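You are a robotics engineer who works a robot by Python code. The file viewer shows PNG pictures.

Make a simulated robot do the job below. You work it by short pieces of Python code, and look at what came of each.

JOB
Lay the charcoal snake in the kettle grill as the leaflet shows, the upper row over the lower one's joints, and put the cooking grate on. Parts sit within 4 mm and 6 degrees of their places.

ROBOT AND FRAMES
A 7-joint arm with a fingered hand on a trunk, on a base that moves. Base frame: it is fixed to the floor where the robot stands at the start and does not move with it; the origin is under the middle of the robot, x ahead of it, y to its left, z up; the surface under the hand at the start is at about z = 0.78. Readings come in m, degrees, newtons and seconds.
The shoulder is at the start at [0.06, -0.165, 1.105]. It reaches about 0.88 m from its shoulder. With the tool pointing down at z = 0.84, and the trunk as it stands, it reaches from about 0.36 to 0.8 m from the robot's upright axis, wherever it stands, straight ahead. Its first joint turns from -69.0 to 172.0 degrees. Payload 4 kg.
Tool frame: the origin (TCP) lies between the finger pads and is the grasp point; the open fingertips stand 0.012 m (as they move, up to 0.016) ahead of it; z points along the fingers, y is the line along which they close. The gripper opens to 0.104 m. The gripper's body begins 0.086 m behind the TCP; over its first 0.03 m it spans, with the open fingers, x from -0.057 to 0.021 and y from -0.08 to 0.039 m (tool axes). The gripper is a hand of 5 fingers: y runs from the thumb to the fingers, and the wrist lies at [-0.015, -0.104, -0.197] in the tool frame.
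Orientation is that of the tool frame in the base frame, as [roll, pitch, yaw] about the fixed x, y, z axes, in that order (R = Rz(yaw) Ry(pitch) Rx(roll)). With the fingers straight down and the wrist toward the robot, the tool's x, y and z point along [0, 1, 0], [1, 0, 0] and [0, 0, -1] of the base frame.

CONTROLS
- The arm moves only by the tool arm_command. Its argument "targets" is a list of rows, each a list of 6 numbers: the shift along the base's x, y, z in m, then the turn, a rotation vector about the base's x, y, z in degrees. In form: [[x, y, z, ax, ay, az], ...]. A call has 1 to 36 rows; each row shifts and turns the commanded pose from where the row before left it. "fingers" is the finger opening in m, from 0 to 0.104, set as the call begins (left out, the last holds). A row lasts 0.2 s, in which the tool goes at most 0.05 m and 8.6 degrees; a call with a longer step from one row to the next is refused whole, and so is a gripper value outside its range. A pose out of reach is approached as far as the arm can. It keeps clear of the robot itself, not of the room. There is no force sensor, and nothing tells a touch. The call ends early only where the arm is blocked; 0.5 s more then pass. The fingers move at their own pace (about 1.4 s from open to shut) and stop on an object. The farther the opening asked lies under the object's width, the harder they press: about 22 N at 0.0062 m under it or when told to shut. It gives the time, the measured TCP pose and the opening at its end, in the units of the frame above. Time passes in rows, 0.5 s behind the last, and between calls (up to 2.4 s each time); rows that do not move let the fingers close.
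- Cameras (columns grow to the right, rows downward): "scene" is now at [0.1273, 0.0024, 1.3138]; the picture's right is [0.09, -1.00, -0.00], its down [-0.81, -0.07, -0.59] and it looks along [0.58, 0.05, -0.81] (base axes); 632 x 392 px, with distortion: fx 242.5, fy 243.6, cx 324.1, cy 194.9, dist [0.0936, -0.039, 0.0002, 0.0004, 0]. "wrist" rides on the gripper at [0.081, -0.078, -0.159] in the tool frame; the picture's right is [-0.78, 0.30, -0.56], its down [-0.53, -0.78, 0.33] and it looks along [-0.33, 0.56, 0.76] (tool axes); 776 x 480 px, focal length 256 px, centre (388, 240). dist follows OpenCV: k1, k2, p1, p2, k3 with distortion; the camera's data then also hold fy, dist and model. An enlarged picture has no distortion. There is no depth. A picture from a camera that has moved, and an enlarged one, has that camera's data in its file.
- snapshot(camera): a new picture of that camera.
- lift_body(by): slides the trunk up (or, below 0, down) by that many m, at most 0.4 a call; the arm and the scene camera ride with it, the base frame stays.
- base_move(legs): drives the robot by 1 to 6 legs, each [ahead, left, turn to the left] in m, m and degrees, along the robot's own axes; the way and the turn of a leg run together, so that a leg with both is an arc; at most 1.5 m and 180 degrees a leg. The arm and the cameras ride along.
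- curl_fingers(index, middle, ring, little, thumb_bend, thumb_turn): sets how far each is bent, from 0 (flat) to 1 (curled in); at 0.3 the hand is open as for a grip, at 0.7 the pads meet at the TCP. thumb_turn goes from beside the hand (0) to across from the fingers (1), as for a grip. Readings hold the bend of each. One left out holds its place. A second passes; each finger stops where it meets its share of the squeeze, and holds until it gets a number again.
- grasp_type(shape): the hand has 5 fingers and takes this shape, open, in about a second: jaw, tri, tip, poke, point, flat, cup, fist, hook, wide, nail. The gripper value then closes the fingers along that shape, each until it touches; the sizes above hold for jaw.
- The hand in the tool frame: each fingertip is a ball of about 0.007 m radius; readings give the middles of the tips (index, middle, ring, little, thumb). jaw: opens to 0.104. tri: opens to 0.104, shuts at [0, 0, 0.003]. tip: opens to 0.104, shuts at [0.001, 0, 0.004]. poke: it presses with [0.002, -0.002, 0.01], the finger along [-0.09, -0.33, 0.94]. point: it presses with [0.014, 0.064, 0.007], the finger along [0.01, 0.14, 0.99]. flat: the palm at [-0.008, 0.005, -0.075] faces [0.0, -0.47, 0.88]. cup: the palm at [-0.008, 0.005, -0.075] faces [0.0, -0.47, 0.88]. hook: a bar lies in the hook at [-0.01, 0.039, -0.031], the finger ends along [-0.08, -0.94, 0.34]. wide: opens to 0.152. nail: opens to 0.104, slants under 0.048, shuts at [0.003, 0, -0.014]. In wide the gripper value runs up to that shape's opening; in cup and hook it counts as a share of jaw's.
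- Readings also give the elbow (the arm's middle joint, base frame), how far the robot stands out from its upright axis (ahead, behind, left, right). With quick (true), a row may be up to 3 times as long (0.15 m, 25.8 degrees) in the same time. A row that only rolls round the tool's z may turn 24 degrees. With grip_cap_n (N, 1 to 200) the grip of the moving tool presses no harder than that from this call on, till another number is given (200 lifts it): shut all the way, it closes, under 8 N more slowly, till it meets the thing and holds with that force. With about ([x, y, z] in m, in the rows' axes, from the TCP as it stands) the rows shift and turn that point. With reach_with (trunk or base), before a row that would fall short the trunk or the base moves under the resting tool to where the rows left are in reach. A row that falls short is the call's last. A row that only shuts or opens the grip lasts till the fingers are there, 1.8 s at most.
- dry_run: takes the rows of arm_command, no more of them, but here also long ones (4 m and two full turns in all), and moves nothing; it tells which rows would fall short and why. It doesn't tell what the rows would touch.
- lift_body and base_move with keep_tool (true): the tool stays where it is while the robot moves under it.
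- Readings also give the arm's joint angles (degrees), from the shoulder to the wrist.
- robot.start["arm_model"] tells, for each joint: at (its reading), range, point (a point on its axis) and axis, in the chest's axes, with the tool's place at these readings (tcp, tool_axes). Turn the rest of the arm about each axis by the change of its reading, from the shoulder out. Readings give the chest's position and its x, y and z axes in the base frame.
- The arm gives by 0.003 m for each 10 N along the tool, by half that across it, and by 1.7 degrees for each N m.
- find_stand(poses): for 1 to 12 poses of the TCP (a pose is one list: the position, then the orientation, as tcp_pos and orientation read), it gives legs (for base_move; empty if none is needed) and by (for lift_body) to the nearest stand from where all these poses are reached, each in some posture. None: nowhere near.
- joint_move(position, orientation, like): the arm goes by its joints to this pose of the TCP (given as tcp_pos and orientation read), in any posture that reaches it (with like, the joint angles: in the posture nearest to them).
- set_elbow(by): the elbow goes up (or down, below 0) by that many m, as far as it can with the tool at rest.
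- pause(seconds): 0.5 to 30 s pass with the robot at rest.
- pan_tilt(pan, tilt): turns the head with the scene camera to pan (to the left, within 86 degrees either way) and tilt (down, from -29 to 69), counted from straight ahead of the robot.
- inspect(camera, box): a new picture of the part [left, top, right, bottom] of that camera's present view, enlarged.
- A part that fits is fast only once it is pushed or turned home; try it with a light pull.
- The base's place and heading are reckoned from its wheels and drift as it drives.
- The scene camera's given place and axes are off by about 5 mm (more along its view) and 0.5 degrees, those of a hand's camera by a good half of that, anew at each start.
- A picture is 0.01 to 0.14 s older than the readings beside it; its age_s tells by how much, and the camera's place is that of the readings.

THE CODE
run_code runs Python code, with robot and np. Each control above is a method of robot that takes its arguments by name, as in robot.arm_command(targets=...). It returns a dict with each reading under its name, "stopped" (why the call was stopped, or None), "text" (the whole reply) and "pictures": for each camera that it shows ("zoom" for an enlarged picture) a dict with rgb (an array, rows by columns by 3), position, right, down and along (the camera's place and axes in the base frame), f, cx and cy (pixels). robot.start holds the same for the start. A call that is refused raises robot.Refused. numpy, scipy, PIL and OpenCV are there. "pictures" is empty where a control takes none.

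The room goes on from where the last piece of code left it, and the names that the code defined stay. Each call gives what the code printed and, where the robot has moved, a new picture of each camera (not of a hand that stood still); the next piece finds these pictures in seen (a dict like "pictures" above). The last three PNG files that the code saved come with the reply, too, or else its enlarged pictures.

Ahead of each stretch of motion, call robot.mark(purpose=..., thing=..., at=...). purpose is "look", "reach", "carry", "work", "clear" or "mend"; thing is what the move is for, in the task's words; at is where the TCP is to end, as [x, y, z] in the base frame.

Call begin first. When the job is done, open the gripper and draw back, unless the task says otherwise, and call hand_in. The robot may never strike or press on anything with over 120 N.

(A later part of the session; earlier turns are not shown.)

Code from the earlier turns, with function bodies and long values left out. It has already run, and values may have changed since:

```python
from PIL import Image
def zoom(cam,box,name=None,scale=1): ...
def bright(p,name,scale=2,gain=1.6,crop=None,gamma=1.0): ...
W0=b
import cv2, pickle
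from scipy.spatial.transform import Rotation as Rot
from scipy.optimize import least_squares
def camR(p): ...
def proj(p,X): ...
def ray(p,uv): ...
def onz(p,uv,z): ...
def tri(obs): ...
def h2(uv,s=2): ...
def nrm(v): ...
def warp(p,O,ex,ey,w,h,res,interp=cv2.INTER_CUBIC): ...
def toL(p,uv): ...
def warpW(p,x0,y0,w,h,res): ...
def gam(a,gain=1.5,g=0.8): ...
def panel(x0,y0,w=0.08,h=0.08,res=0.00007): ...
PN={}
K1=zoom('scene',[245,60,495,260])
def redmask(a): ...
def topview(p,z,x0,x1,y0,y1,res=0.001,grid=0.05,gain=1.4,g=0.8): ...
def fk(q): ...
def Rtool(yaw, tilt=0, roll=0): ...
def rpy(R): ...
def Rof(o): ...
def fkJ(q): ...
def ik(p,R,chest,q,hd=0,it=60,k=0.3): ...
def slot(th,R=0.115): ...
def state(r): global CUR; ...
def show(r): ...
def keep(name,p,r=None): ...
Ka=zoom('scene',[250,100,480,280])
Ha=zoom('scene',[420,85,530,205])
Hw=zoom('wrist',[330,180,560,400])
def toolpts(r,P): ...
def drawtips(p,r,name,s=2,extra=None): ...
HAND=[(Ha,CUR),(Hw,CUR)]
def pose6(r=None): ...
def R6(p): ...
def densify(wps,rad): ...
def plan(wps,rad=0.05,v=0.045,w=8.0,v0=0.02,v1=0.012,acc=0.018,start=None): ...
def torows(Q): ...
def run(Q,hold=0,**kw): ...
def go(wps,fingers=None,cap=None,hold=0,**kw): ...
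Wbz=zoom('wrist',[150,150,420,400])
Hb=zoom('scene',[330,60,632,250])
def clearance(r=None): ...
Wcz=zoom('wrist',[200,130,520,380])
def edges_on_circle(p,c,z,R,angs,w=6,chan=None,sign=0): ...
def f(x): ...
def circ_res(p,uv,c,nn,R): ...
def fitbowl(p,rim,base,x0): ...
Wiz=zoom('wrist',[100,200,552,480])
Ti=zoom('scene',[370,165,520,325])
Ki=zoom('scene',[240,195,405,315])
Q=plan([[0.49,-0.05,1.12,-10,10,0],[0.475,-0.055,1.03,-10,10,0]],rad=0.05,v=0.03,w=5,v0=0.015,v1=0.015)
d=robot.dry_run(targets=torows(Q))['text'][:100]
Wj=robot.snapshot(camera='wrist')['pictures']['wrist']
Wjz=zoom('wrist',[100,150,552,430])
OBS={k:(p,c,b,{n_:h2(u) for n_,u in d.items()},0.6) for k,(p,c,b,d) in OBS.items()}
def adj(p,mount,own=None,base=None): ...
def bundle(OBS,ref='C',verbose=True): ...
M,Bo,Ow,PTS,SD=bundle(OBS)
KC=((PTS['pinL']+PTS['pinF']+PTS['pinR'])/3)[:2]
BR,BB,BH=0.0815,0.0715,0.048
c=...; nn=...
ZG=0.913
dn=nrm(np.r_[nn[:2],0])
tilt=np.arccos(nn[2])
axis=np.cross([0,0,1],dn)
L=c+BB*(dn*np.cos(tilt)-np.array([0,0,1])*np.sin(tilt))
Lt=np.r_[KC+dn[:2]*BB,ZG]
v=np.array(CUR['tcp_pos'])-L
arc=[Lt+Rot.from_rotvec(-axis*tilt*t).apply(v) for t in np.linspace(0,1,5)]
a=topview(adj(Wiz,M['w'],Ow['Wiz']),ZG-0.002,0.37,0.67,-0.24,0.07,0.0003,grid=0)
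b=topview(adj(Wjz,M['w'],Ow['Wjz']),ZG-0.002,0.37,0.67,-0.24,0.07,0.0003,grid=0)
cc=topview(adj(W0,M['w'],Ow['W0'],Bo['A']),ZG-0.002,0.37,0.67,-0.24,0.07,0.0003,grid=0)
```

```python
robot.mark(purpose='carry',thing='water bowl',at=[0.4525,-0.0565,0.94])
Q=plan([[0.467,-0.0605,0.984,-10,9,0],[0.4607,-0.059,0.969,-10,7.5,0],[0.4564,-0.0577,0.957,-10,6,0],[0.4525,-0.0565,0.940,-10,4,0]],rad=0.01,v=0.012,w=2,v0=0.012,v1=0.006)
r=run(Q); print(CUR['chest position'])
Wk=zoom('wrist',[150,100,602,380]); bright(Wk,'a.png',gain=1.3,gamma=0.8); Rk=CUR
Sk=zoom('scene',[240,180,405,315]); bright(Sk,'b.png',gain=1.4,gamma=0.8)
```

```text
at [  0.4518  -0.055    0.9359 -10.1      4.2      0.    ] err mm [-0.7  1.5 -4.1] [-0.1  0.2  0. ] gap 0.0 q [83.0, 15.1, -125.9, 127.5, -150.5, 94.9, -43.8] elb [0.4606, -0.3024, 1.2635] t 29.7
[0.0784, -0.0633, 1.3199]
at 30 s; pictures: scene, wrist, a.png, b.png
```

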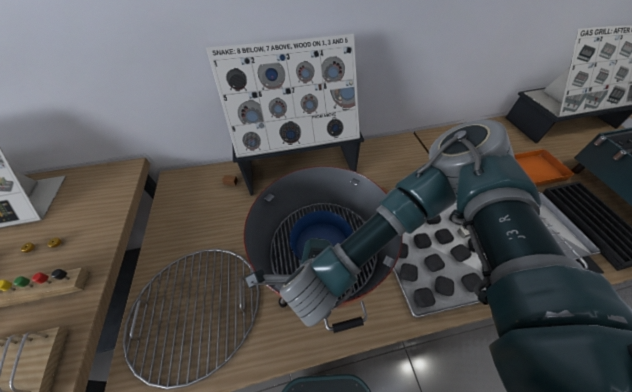

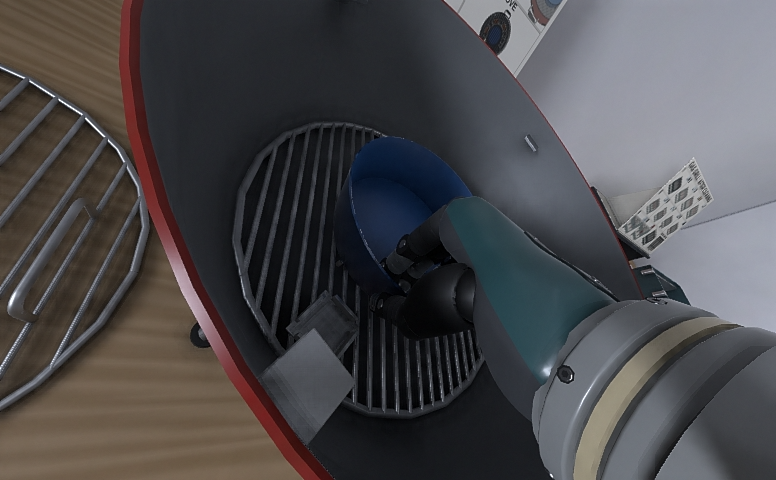

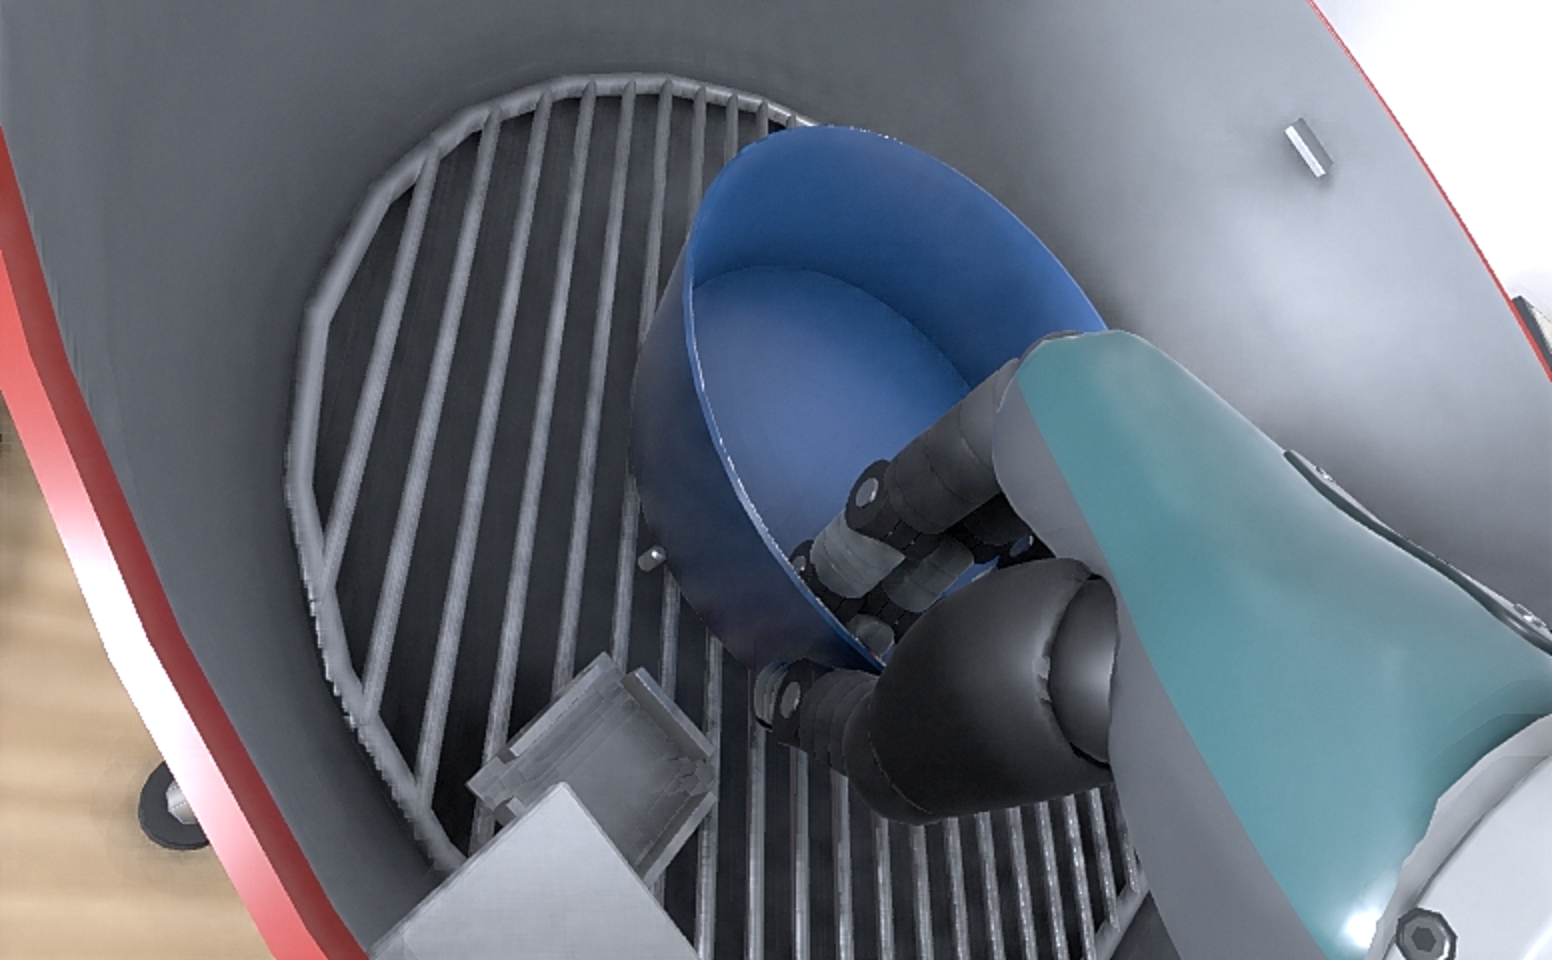

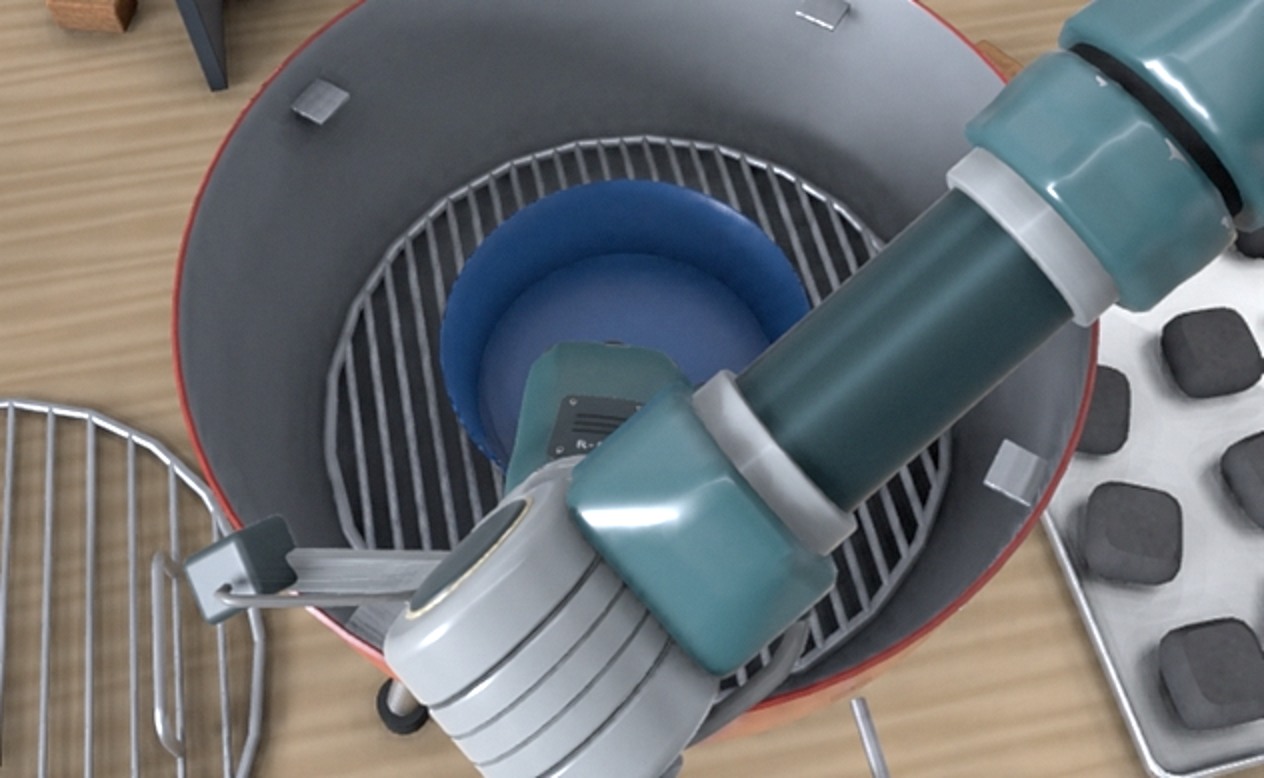

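```python
def addobs(name,p,c,b,d,s=2,sg=0.6): OBS[name]=(p,c,b,{k:h2(u,s) for k,u in d.items()},sg)
addobs('Wk',Wk,'w','C',dict(pinL=(657,554),s1=(608,651),s4=(466,784),NLa=(565,782),FRa=(1286,129),FRb=(1319,177)))
addobs('Sk',Sk,'s','C',dict(FRa=(796,13),FRb=(833,29),NRa=(1005,439),NRb=(984,483),FLa=(321,124),FLb=(349,95)))
M,Bo,Ow,PTS,SD=bundle(OBS)
KC=((PTS['pinL']+PTS['pinF']+PTS['pinR'])/3)[:2]; print(KC,PTS['pinF'],PTS['s1'],PTS['stopO'])
rimk=[(686,265),(705,195),(750,146),(820,125),(900,142),(990,200),(1060,268),(1100,320),(692,360),(718,450),(765,545),(820,612),(865,658)]
basek=[(633,420),(640,490),(675,578),(720,640),(750,668)]
c,nn=fitbowl(adj(Wk,M['w'],Ow['Wk']),rimk,basek,[0.52,-0.08,0.915,0.02,0])
rims=[(441,345),(455,285),(500,225),(560,191),(630,180),(700,193),(760,230),(800,285),(450,400),(480,447)]
pS=adj(Sk,M['s'],Ow['Sk']); pW=adj(Wk,M['w'],Ow['Wk'])
def f(x):
    nn=nrm(np.array([x[3],x[4],1])); return np.r_[circ_res(pW,[h2(q) for q in rimk],x[:3]+nn*x[7],nn,x[5]),circ_res(pW,[h2(q) for q in basek],x[:3],nn,x[6]),circ_res(pS,[h2(q) for q in rims],x[:3]+nn*x[7],nn,x[5]),(x[7]-0.048)/0.002,(x[6]-0.071)/0.002]
s=least_squares(f,[0.52,-0.08,0.915,0.02,0,BR,BB,BH],x_scale=0.001); print(s.x,np.round(s.fun,1))
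```

```text
w [-0.5  1.3 -1.5] [0.05 0.1  0.  ]
s [ 1.5 -0.9  2.7] [ 0.41 -0.18  0.22]
sd w [1.8 1.8 1.8] [0.18 0.15 0.15]
A [ 1.6 -1.8] -0.07
B [-0.2 -1.4] 0.0
W0 [ 0.1 -0.2  0.2] [0.   0.08 0.01] rms 0.41 max 1.23 13
Wbz [-0.1  0.1  0.4] [ 0.03 -0.09 -0.  ] rms 0.49 max 1.44 13
Wiz [ 0.1  0.1 -0.6] [-0.08 -0.01  0.04] rms 0.46 max 1.07 10
Wjz [-0.1 -0.2 -0.8] [ 0.08  0.11 -0.08] rms 0.61 max 2.01 8
K1 [ 0.1  0.2 -0.1] [ 0.01  0.03 -0.01] rms 0.37 max 0.83 13
Ka [-0.2  0.   0.2] [0.02 0.01 0.01] rms 0.36 max 1.04 15
Ki [ 0.1 -0.  -0.1] [ 0.02  0.   -0.  ] rms 0.47 max 1.18 13
Hb [ 0.1 -0.2  0.1] [-0.02 -0.04 -0.01] rms 0.44 max 1.16 11
Wk [-0.   0.2  0.8] [-0.04 -0.09  0.02] rms 0.36 max 0.84 6
Sk [-0.  0. -0.] [-0.02 -0.02  0.01] rms 0.33 max 0.71 6
[ 0.5184 -0.0842] [ 0.596  -0.071   0.9181] [ 0.4436 -0.0195  0.9146] [ 0.4897 -0.2243  0.9371]
base centre [ 0.519  -0.0789  0.9148] n [-0.0083 -0.0075  0.9999] tilt 0.6435545573091358 lowest 0.9139609653616272 rms 0.9074720614491394
[ 0.5178 -0.0794  0.9142  0.004  -0.0119  0.0826  0.0709  0.0489] [-0.2 -0.8 -0.3 -0.9 -0.6  0.8  0.2 -0.6  0.5  0.1 -1.   0.6  0.   0.7  0.1 -0.3 -0.4 -0.1  0.7  1.1  0.6  0.3  0.3  0.1  0.2 -0.   0.1  0.7  0.5 -0.1]
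at 30 s; pictures: none, as the robot has not moved
```

```python
CMD=pose6().copy(); CMD[3:]=[-10,4,0]
def go(wps,fingers=None,cap=None,hold=0,quiet=False,**kw):
    global CMD
    k={}
    if fingers is not None: k['fingers']=float(fingers)
    if cap is not None: k['grip_cap_n']=cap
    Q=plan(wps,start=CMD,**kw)
    r=run(Q,hold=hold,**k); CMD=Q[-1].copy(); ERR.append(np.r_[CMD,pose6()-CMD])
    if r['stopped']: CMD=pose6(); raise RuntimeError('stopped')
    return r
ERR=[]
robot.mark(purpose='carry',thing='water bowl',at=[0.452,-0.060,0.934])
r=go([CMD+[0,-0.005,-0.002,0,0,0]],v=0.003,v0=0.003,v1=0.003)
Wl=zoom('wrist',[150,100,602,380]); bright(Wl,'a.png',gain=1.3,gamma=0.8)
Sl=zoom('scene',[240,180,405,315]); bright(Sl,'b.png',gain=1.4,gamma=0.8)
def drawcirc(p,c,R,name,s=2,im=None,col=(0,255,0)):
    if im is None: im=cv2.resize(gam(p['rgb'],1.3,0.8),None,fx=s,fy=s,interpolation=cv2.INTER_CUBIC)
    a=np.linspace(0,2*np.pi,90)
    for u in proj(p,np.c_[c[0]+R*np.cos(a),c[1]+R*np.sin(a),c[2]+0*a]): cv2.circle(im,tuple(int(round(v)) for v in (u+0.5)*s-0.5),1,col,-1)
    if name: Image.fromarray(im).save(name)
    return im
for p,nm in ((adj(Wl,M['w']),'a.png'),(adj(Sl,M['s']),'b.png')):
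    im=drawcirc(p,[*KC,0.961],0.0826,None)
    for k,X in PTS.items(): cv2.drawMarker(im,tuple(int(round(v)) for v in (proj(p,X)[0]+0.5)*2-0.5),(255,0,0),0,8)
    drawcirc(p,[*KC,0.912],0.071,nm,im=im,col=(255,255,0))
```

```text
at [  0.4524  -0.0607   0.9356 -10.       4.1      0.    ] err mm [ 0.6 -0.7  1.7] [-0.   0.1  0. ] gap 0.0 q [83.2, 16.1, -126.5, 127.8, -151.2, 94.2, -44.0] elb [0.4618, -0.31, 1.2686] t 30.4
at 30 s; pictures: scene, wrist, a.png, b.png
```

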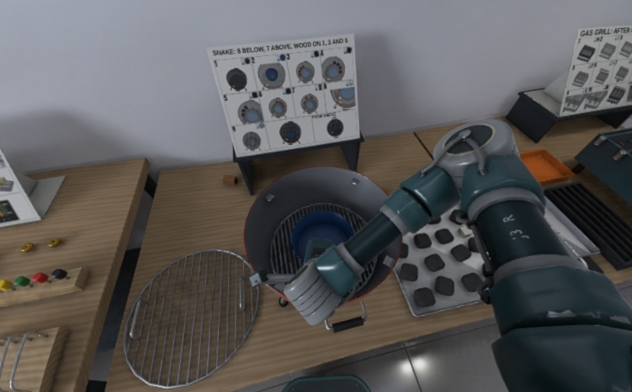

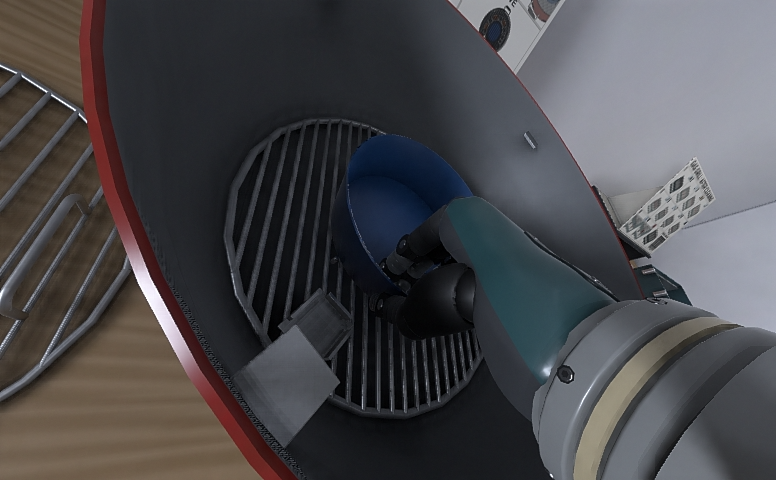

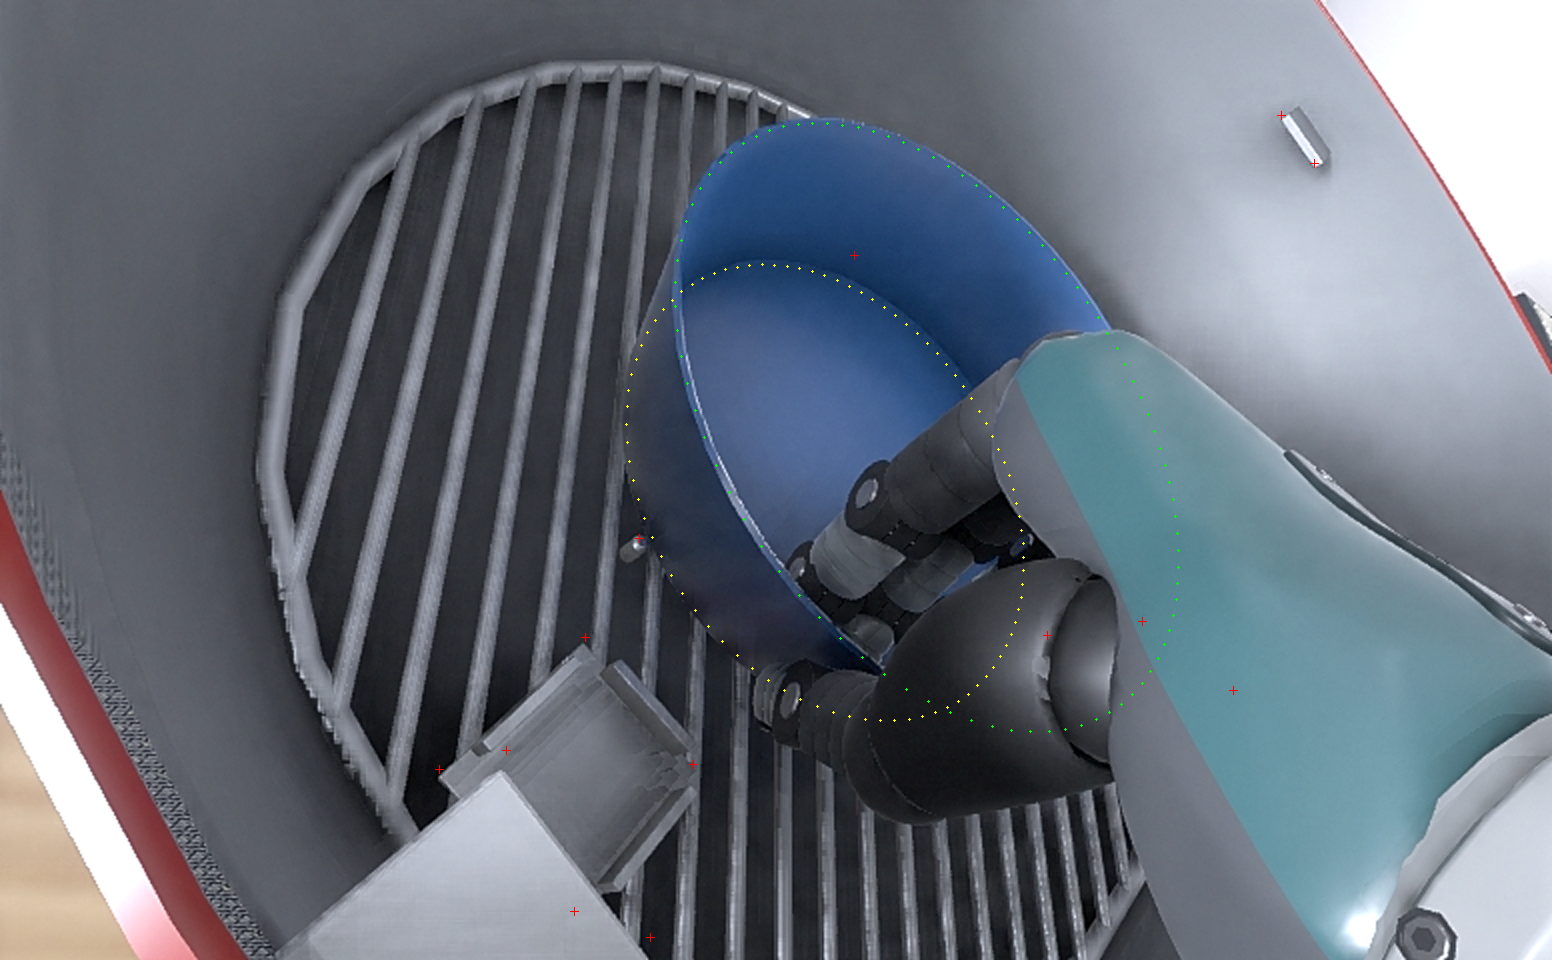

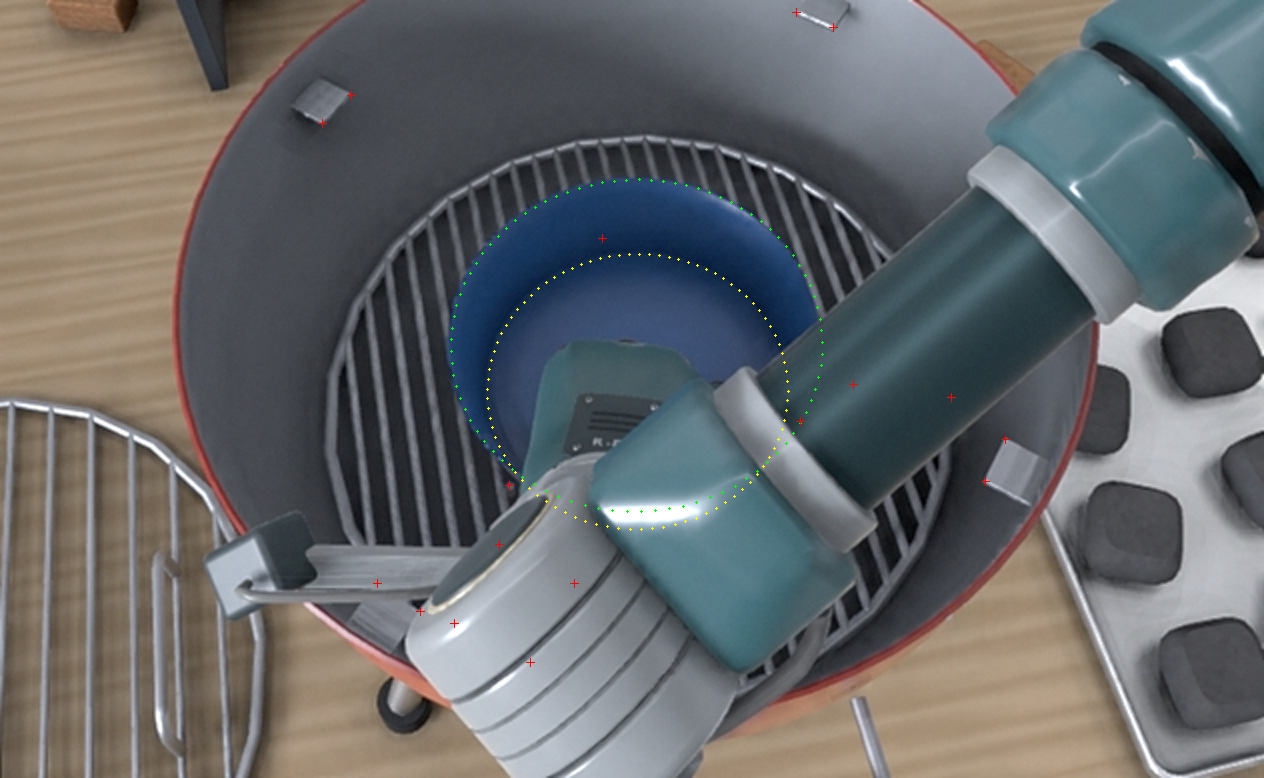

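```python
robot.mark(purpose='clear',thing='water bowl',at=[0.47,-0.10,1.10])
r=state(robot.arm_command(targets=[[0]*6],fingers=0.042))
Wm=zoom('wrist',[150,100,602,380]); keep('m',Wm)
r=go([CMD+[-0.004,0,0.06,0,0,0],[0.46,-0.075,1.07,-10,2,0],[0.47,-0.13,1.11,-10,0,0]],rad=0.03,v=0.035,v0=0.01,v1=0.02)
Wn=zoom('wrist',[100,150,552,430]); bright(Wn,'a.png',gain=1.3,gamma=0.8); Rn=CUR
Sn=zoom('scene',[240,160,520,330]); bright(Sn,'b.png',gain=1.4,gamma=0.8); print(CUR['chest position'])
```

```text
at [ 0.4717 -0.1313  1.1141 -9.8002  0.1     0.1   ] err mm [ 1.7 -1.3  4.1] [0.2 0.1 0.1] gap 0.0415 q [107.3, 40.3, -107.3, 142.6, -121.4, 90.2, -66.3] elb [0.3947, -0.4323, 1.3899] t 34.1
[0.0779, -0.065, 1.3139]
at 34 s; pictures: scene, wrist, a.png, b.png
```

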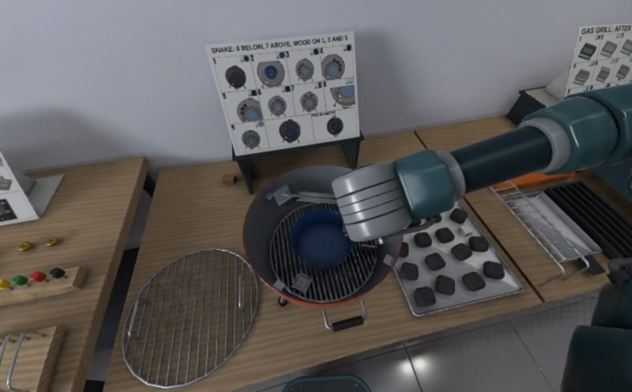

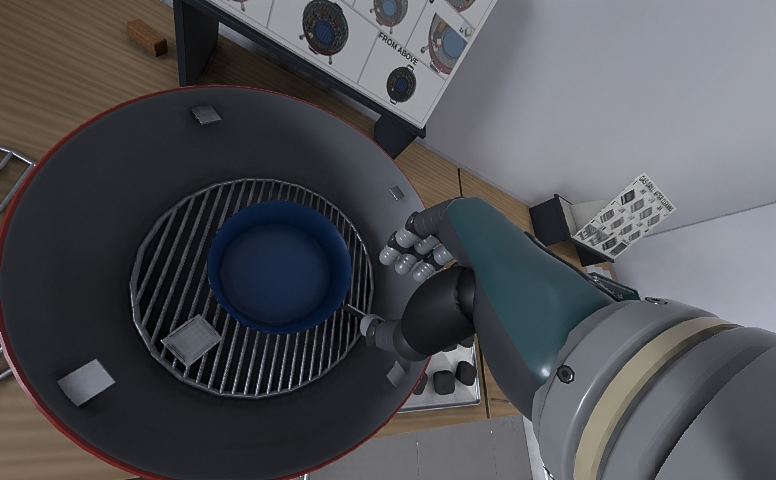

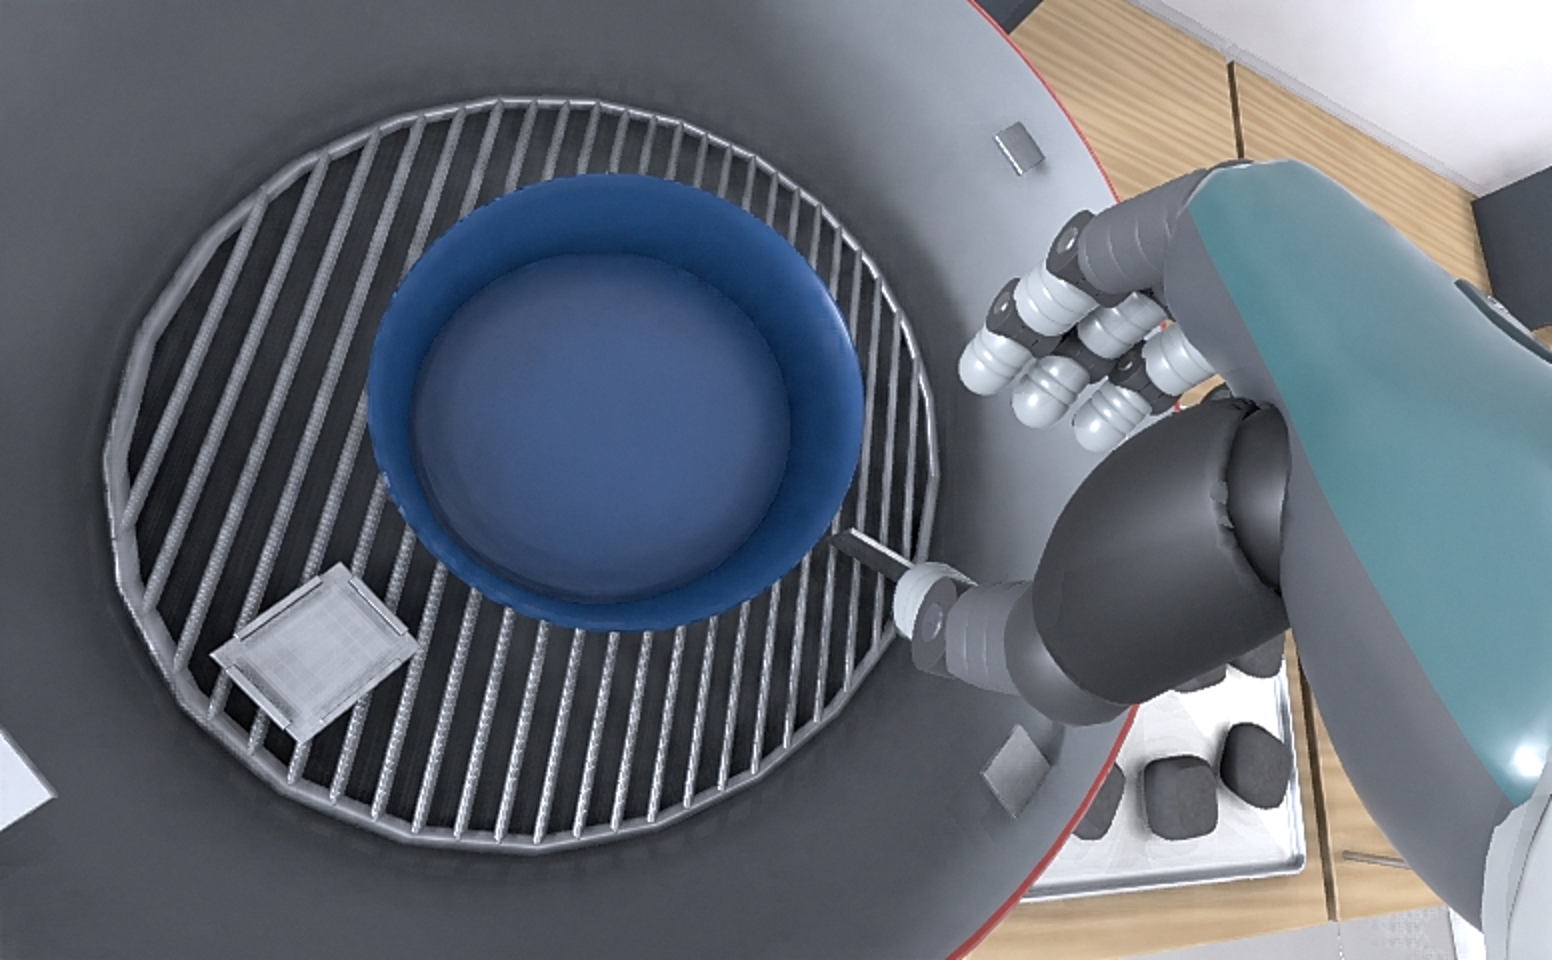

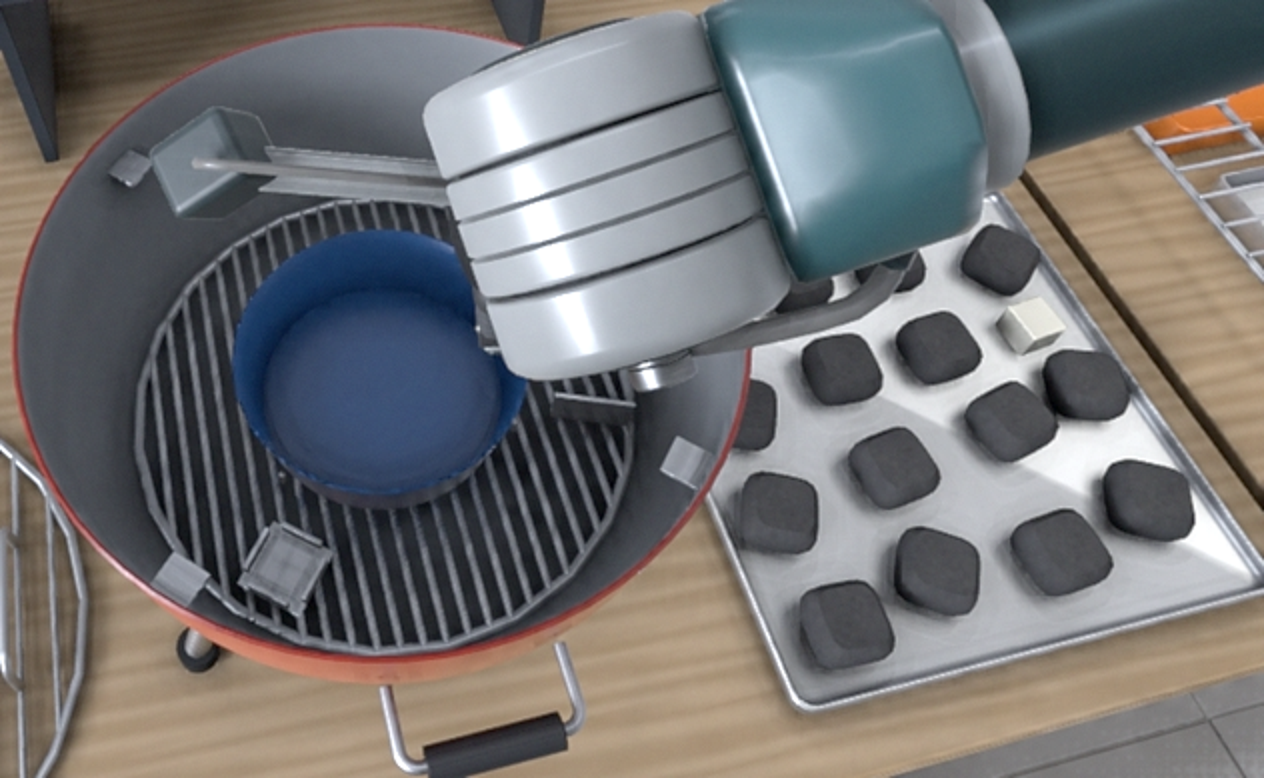

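```python
addobs('Wn',Wn,'w','C',dict(s1=(340,562),s2=(422,648),s3=(301,743),s4=(209,654),stopI=(852,530),FRa=(993,134),FRb=(1022,176),NRa=(1017,725),NRb=(981,773),NLb=(56,795)))
addobs('Wl',Wl,'w','C',dict(pinL=(638,543),s1=(585,644),s4=(439,776),NLa=(499,771),FRa=(1283,117),FRb=(1317,168)))
addobs('Sn',Sn,'s','C',dict(pinL=(282,475),s1=(276,522),s2=(334,552),s3=(300,617),s4=(237,582),stopI=(556,393),stopO=(634,404),NRa=(676,437),NRb=(660,469),NLa=(174,553),NLb=(210,578)))
M,Bo,Ow,PTS,SD=bundle(OBS)
KC=((PTS['pinL']+PTS['pinF']+PTS['pinR'])/3)[:2]
TC=np.mean([PTS[k] for k in PTS if k[:2] in('FR','FL','NR','NL')],0); print(KC,TC)
for k,X in PTS.items(): print(k,X,'r %.4f a %.1f'%(np.hypot(*(X[:2]-KC)),np.degrees(np.arctan2(*(X[:2]-KC)[::-1]))))
pW=adj(Wn,M['w'],Ow['Wn']); pS=adj(Sn,M['s'],Ow['Sn'])
e1=edges_on_circle(pW,KC,0.961,0.0826,np.radians(np.arange(0,360,10)),w=6); e2=edges_on_circle(pS,KC,0.961,0.0826,np.radians(np.arange(-15,140,10)),w=5)
def f(x):
    X=np.r_[onz(pW,e1,x[2]),onz(pS,e2,x[2])]; return np.hypot(X[:,0]-x[0],X[:,1]-x[1])-x[3]
s=least_squares(f,[*KC,0.961,0.082],x_scale=0.001); print('bowl',s.x,np.abs(s.fun).max())
# hand joints in tool frame
def intool(p,r,uv,xpl):
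    Rt=Rof(r['orientation']); o=Rt.T@(p['position']-np.array(r['tcp_pos'])); d=Rt.T@ray(p,h2(uv))[0]; return o+d*(xpl-o[0])/d[0]
Rc_=HAND[-1][1]
for nm,uv,x in (('iDIP',(905,409),.0135),('iPIP',(977,341),.0145),('iMCP',(1160,258),.016),('tIP',(817,787),.010),('tMCP',(985,810),0.0),('tbase',(1190,635),0.0)): print('open .05',nm,intool(Wcz,Rc_,uv,x))
for nm,uv,x in (('iDIP',(583,180),.0135),('iPIP',(640,157),.0145),('tIP',(416,765),.010),('tMCP',(620,700),0.0)): print('open .104',nm,intool(Hw,HAND[1][1],uv,x))
print('tri',[Rof(HAND[1][1]['orientation']).T@(tri([(adj(Ha,M['s']),h2(a)),(adj(Hw,M['w']),h2(b))])[0]-HAND[1][1]['tcp_pos']) for a,b in (((410,322),(640,157)),((547,635),(416,765)),((575,735),(373,888)))])
```

```text
w [-0.3  1.3 -2.3] [ 0.01  0.09 -0.  ]
s [ 1.9 -0.3  2. ] [ 0.41 -0.19  0.26]
sd w [1.8 1.8 1.8] [0.17 0.14 0.14]
A [ 1.1 -1.8] -0.05
B [-0.6 -1.5] 0.01
W0 [ 0.1 -0.3  0. ] [-0.01  0.1  -0.  ] rms 0.40 max 0.92 13
Wbz [-0.2  0.1  0.3] [ 0.03 -0.09  0.  ] rms 0.47 max 1.27 13
Wiz [-0.1 -0.1 -0.8] [-0.08  0.02  0.04] rms 0.48 max 1.12 10
Wjz [-0.6 -0.2 -0.8] [ 0.05  0.12 -0.08] rms 0.71 max 2.27 8
K1 [ 0.1  0.2 -0.2] [-0.  0.  0.] rms 0.43 max 1.20 13
Ka [-0.2  0.   0.2] [0.01 0.   0.02] rms 0.37 max 0.99 15
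Ki [-0.   0.  -0.1] [0.   0.02 0.03] rms 0.41 max 0.96 13
Hb [ 0.2 -0.1  0.1] [-0.02 -0.06  0.  ] rms 0.47 max 1.14 11
Wk [-0.7  0.2  0.5] [-0.09 -0.13  0.  ] rms 0.38 max 0.68 6
Sk [-0.1  0.  -0.1] [-0.02 -0.01  0.02] rms 0.35 max 0.74 6
Wn [0.5 0.4 0.6] [ 0.02 -0.1  -0.02] rms 0.49 max 1.22 10
Wl [ 0.9 -0.   0.3] [0.06 0.08 0.05] rms 0.27 max 0.46 6
Sn [ 0.1 -0.2  0.1] [ 0.05  0.02 -0.08] rms 0.55 max 1.24 11
[ 0.5172 -0.0842] [ 0.5174 -0.0845  1.0156]
FLa [0.6021 0.0521 1.0154] r 0.1606 a 58.1
FLb [0.6197 0.0407 1.013 ] r 0.1616 a 50.6
FRa [ 0.6536 -0.1687  1.0166] r 0.1604 a -31.8
FRb [ 0.6422 -0.1853  1.0165] r 0.1607 a -38.9
NLa [0.3921 0.0158 1.0159] r 0.1602 a 141.4
NLb [ 0.3807 -0.0001  1.016 ] r 0.1604 a 148.3
NRa [ 0.4323 -0.2209  1.0163] r 0.1609 a -121.9
NRb [ 0.4165 -0.2099  1.0154] r 0.1611 a -128.7
pinF [ 0.5948 -0.071   0.9184] r 0.0787 a 9.7
pinL [ 0.4673 -0.024   0.9188] r 0.0782 a 129.7
pinR [ 0.4895 -0.1577  0.9193] r 0.0784 a -110.7
s1 [ 0.4424 -0.0196  0.915 ] r 0.0989 a 139.1
s2 [ 0.424  -0.0515  0.9127] r 0.0988 a 160.6
s3 [ 0.3916 -0.0324  0.9135] r 0.1359 a 157.6
s4 [ 0.4101 -0.0002  0.9135] r 0.1361 a 141.9
stopI [ 0.4979 -0.1814  0.9366] r 0.0991 a -101.3
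stopO [ 0.4884 -0.2242  0.9376] r 0.1429 a -101.6
bowl [ 0.518  -0.083   0.962   0.0829] 0.000788960450718898
open .05 iDIP [ 0.0135  0.0349 -0.0115]
open .05 iPIP [ 0.0145  0.041  -0.0333]
open .05 iMCP [ 0.016   0.0303 -0.081 ]
open .05 tIP [ 0.01   -0.0414 -0.0215]
open .05 tMCP [ 0.     -0.0418 -0.0499]
open .05 tbase [ 0.     -0.0218 -0.081 ]
open .104 iDIP [ 0.0135  0.0495 -0.0163]
open .104 iPIP [ 0.0145  0.0435 -0.0359]
open .104 tIP [ 0.01   -0.0517 -0.0214]
open .104 tMCP [ 0.     -0.0402 -0.0466]
tri [array([ 0.0121,  0.0452, -0.0328]), array([ 0.0068, -0.0529, -0.0166]), array([-0.0047, -0.0662,  0.0062])]
at 34 s; pictures: none, as the robot has not moved
```

```python
KC=np.array([0.5173,-0.0843]); KY=9.65; ZG=0.9115
def K2(r,a,z): return np.array([r*np.cos(np.radians(a)),r*np.sin(np.radians(a)),z])
zt=1.016-ZG
mp={'FLa':(K2(.1607,48.57,zt),(245.3,325.3)),'FLb':(K2(.1607,41.43,zt),(290,294.7)),'FRa':(K2(.1607,-41.43,zt),(906.7,400)),'FRb':(K2(.1607,-48.57,zt),(941.3,435.3)),
'NLa':(K2(.1607,131.43,zt),(130,872)),'NLb':(K2(.1607,138.57,zt),(161.3,906.7)),'NRa':(K2(.1607,-131.43,zt),(830,980)),'NRb':(K2(.1607,-138.57,zt),(790,1005.3)),
'stopI':(K2(.099,-111,0.0255),(786.7,892)),'s2':(K2(.0988,151,.002),(350,992)),'s4':(K2(.136,132.3,.002),(210,980))}
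def ortho(x,X):
    X=np.atleast_2d(X); a=np.radians(x[1]); el=np.radians(x[2]); f_=X[:,0]*np.cos(a)+X[:,1]*np.sin(a); l_=-X[:,0]*np.sin(a)+X[:,1]*np.cos(a)
    return np.c_[x[3]-x[0]*l_,x[4]-x[0]*(f_*np.sin(el)+X[:,2]*np.cos(el))]
s=least_squares(lambda x:(ortho(x,[v[0] for v in mp.values()])-[v[1] for v in mp.values()]).ravel(),[2900,10,62,537,790]); print(s.x,np.round(s.fun,1)); O4=s.x
def sq(a,n_=4,N=80):
    t=np.linspace(0,2*np.pi,N,endpoint=False); c,s_=np.cos(t),np.sin(t); r_=a/(np.abs(c)**n_+np.abs(s_)**n_)**(1/n_); return np.c_[r_*c,r_*s_]
def rot2(P,a): a=np.radians(a); return P@np.array([[np.cos(a),np.sin(a)],[-np.sin(a),np.cos(a)]])
S=2; im=cv2.resize(gam(PN[4],1.6),None,fx=S,fy=S,interpolation=cv2.INTER_CUBIC)
def dots(im,uv,S,col,r=1):
    for u in uv: cv2.circle(im,tuple(int(round(v)) for v in (u+0.5)*S-0.5),r,col,-1)
for i in range(4):
    th=115-30*i; P=rot2(sq(0.0177)+[0.116,0],th); dots(im,ortho(O4,np.c_[P,0.030+0*P[:,0]]),S,(255,0,0))
a=np.linspace(0,360,120); dots(im,ortho(O4,[K2(0.082,t,0.05) for t in a]),S,(0,200,0)); dots(im,ortho(O4,[K2(0.1455,t,-0.002) for t in a]),S,(0,200,0)); dots(im,ortho(O4,[K2(0.189,t,0.125) for t in a]),S,(0,200,0))
dots(im,ortho(O4,[v[0] for v in mp.values()]),S,(255,0,255),3)
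Image.fromarray(im[500:2200,100:2200]).save('a.png')
zb=zoom('scene',[412,280,462,312]); bright(zb,'b.png',gain=1.5,gamma=0.7)
```

```text
[2938.7735   10.1706   61.7983  537.6565  796.9898] [ -1.    0.4   2.6   1.4   1.1  -6.7   0.1   0.6   4.   -4.2   6.2   3.7   1.   -2.   -7.3   2.3  -0.1   2.3   4.3   0.6 -10.8   1.5]
at 34 s; pictures: b.png
```

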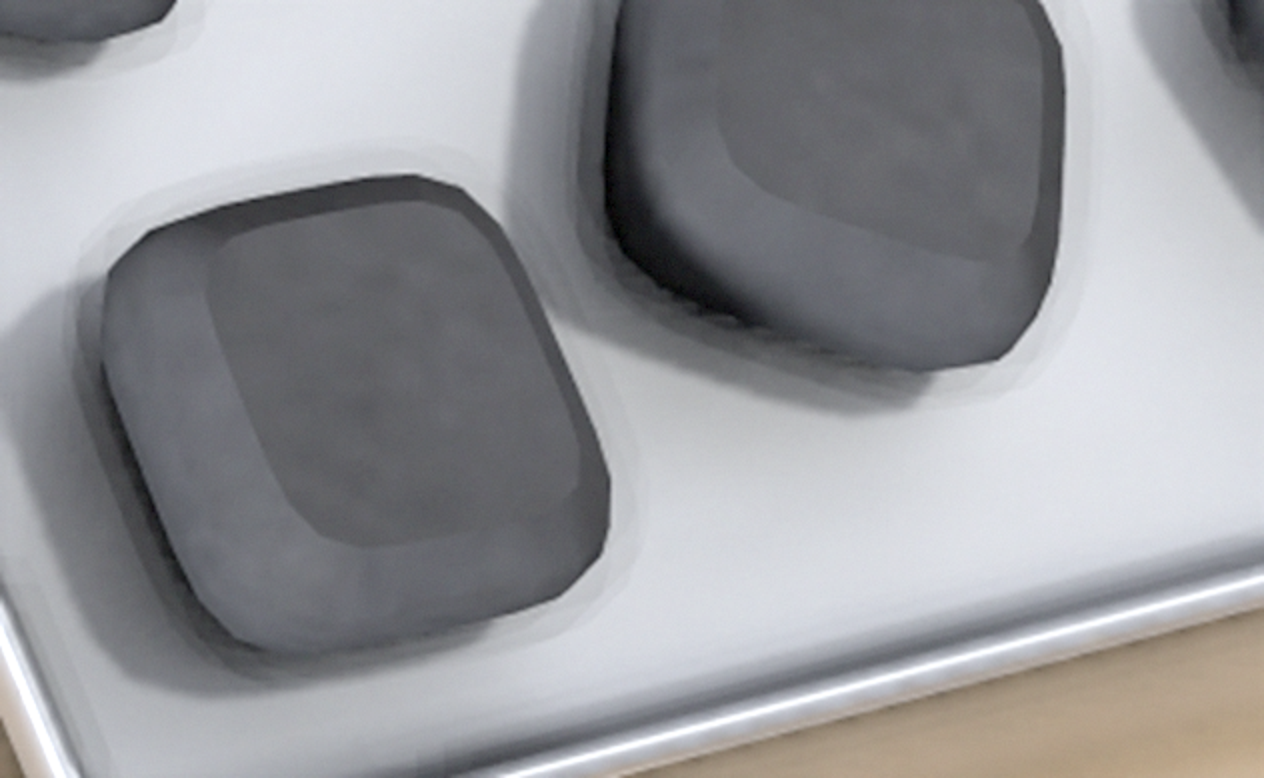

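```python
Image.fromarray(im[700:2100,150:1950]).resize((1440,1120),Image.LANCZOS).save('c.png')
```

```text
at 34 s; pictures: c.png
```

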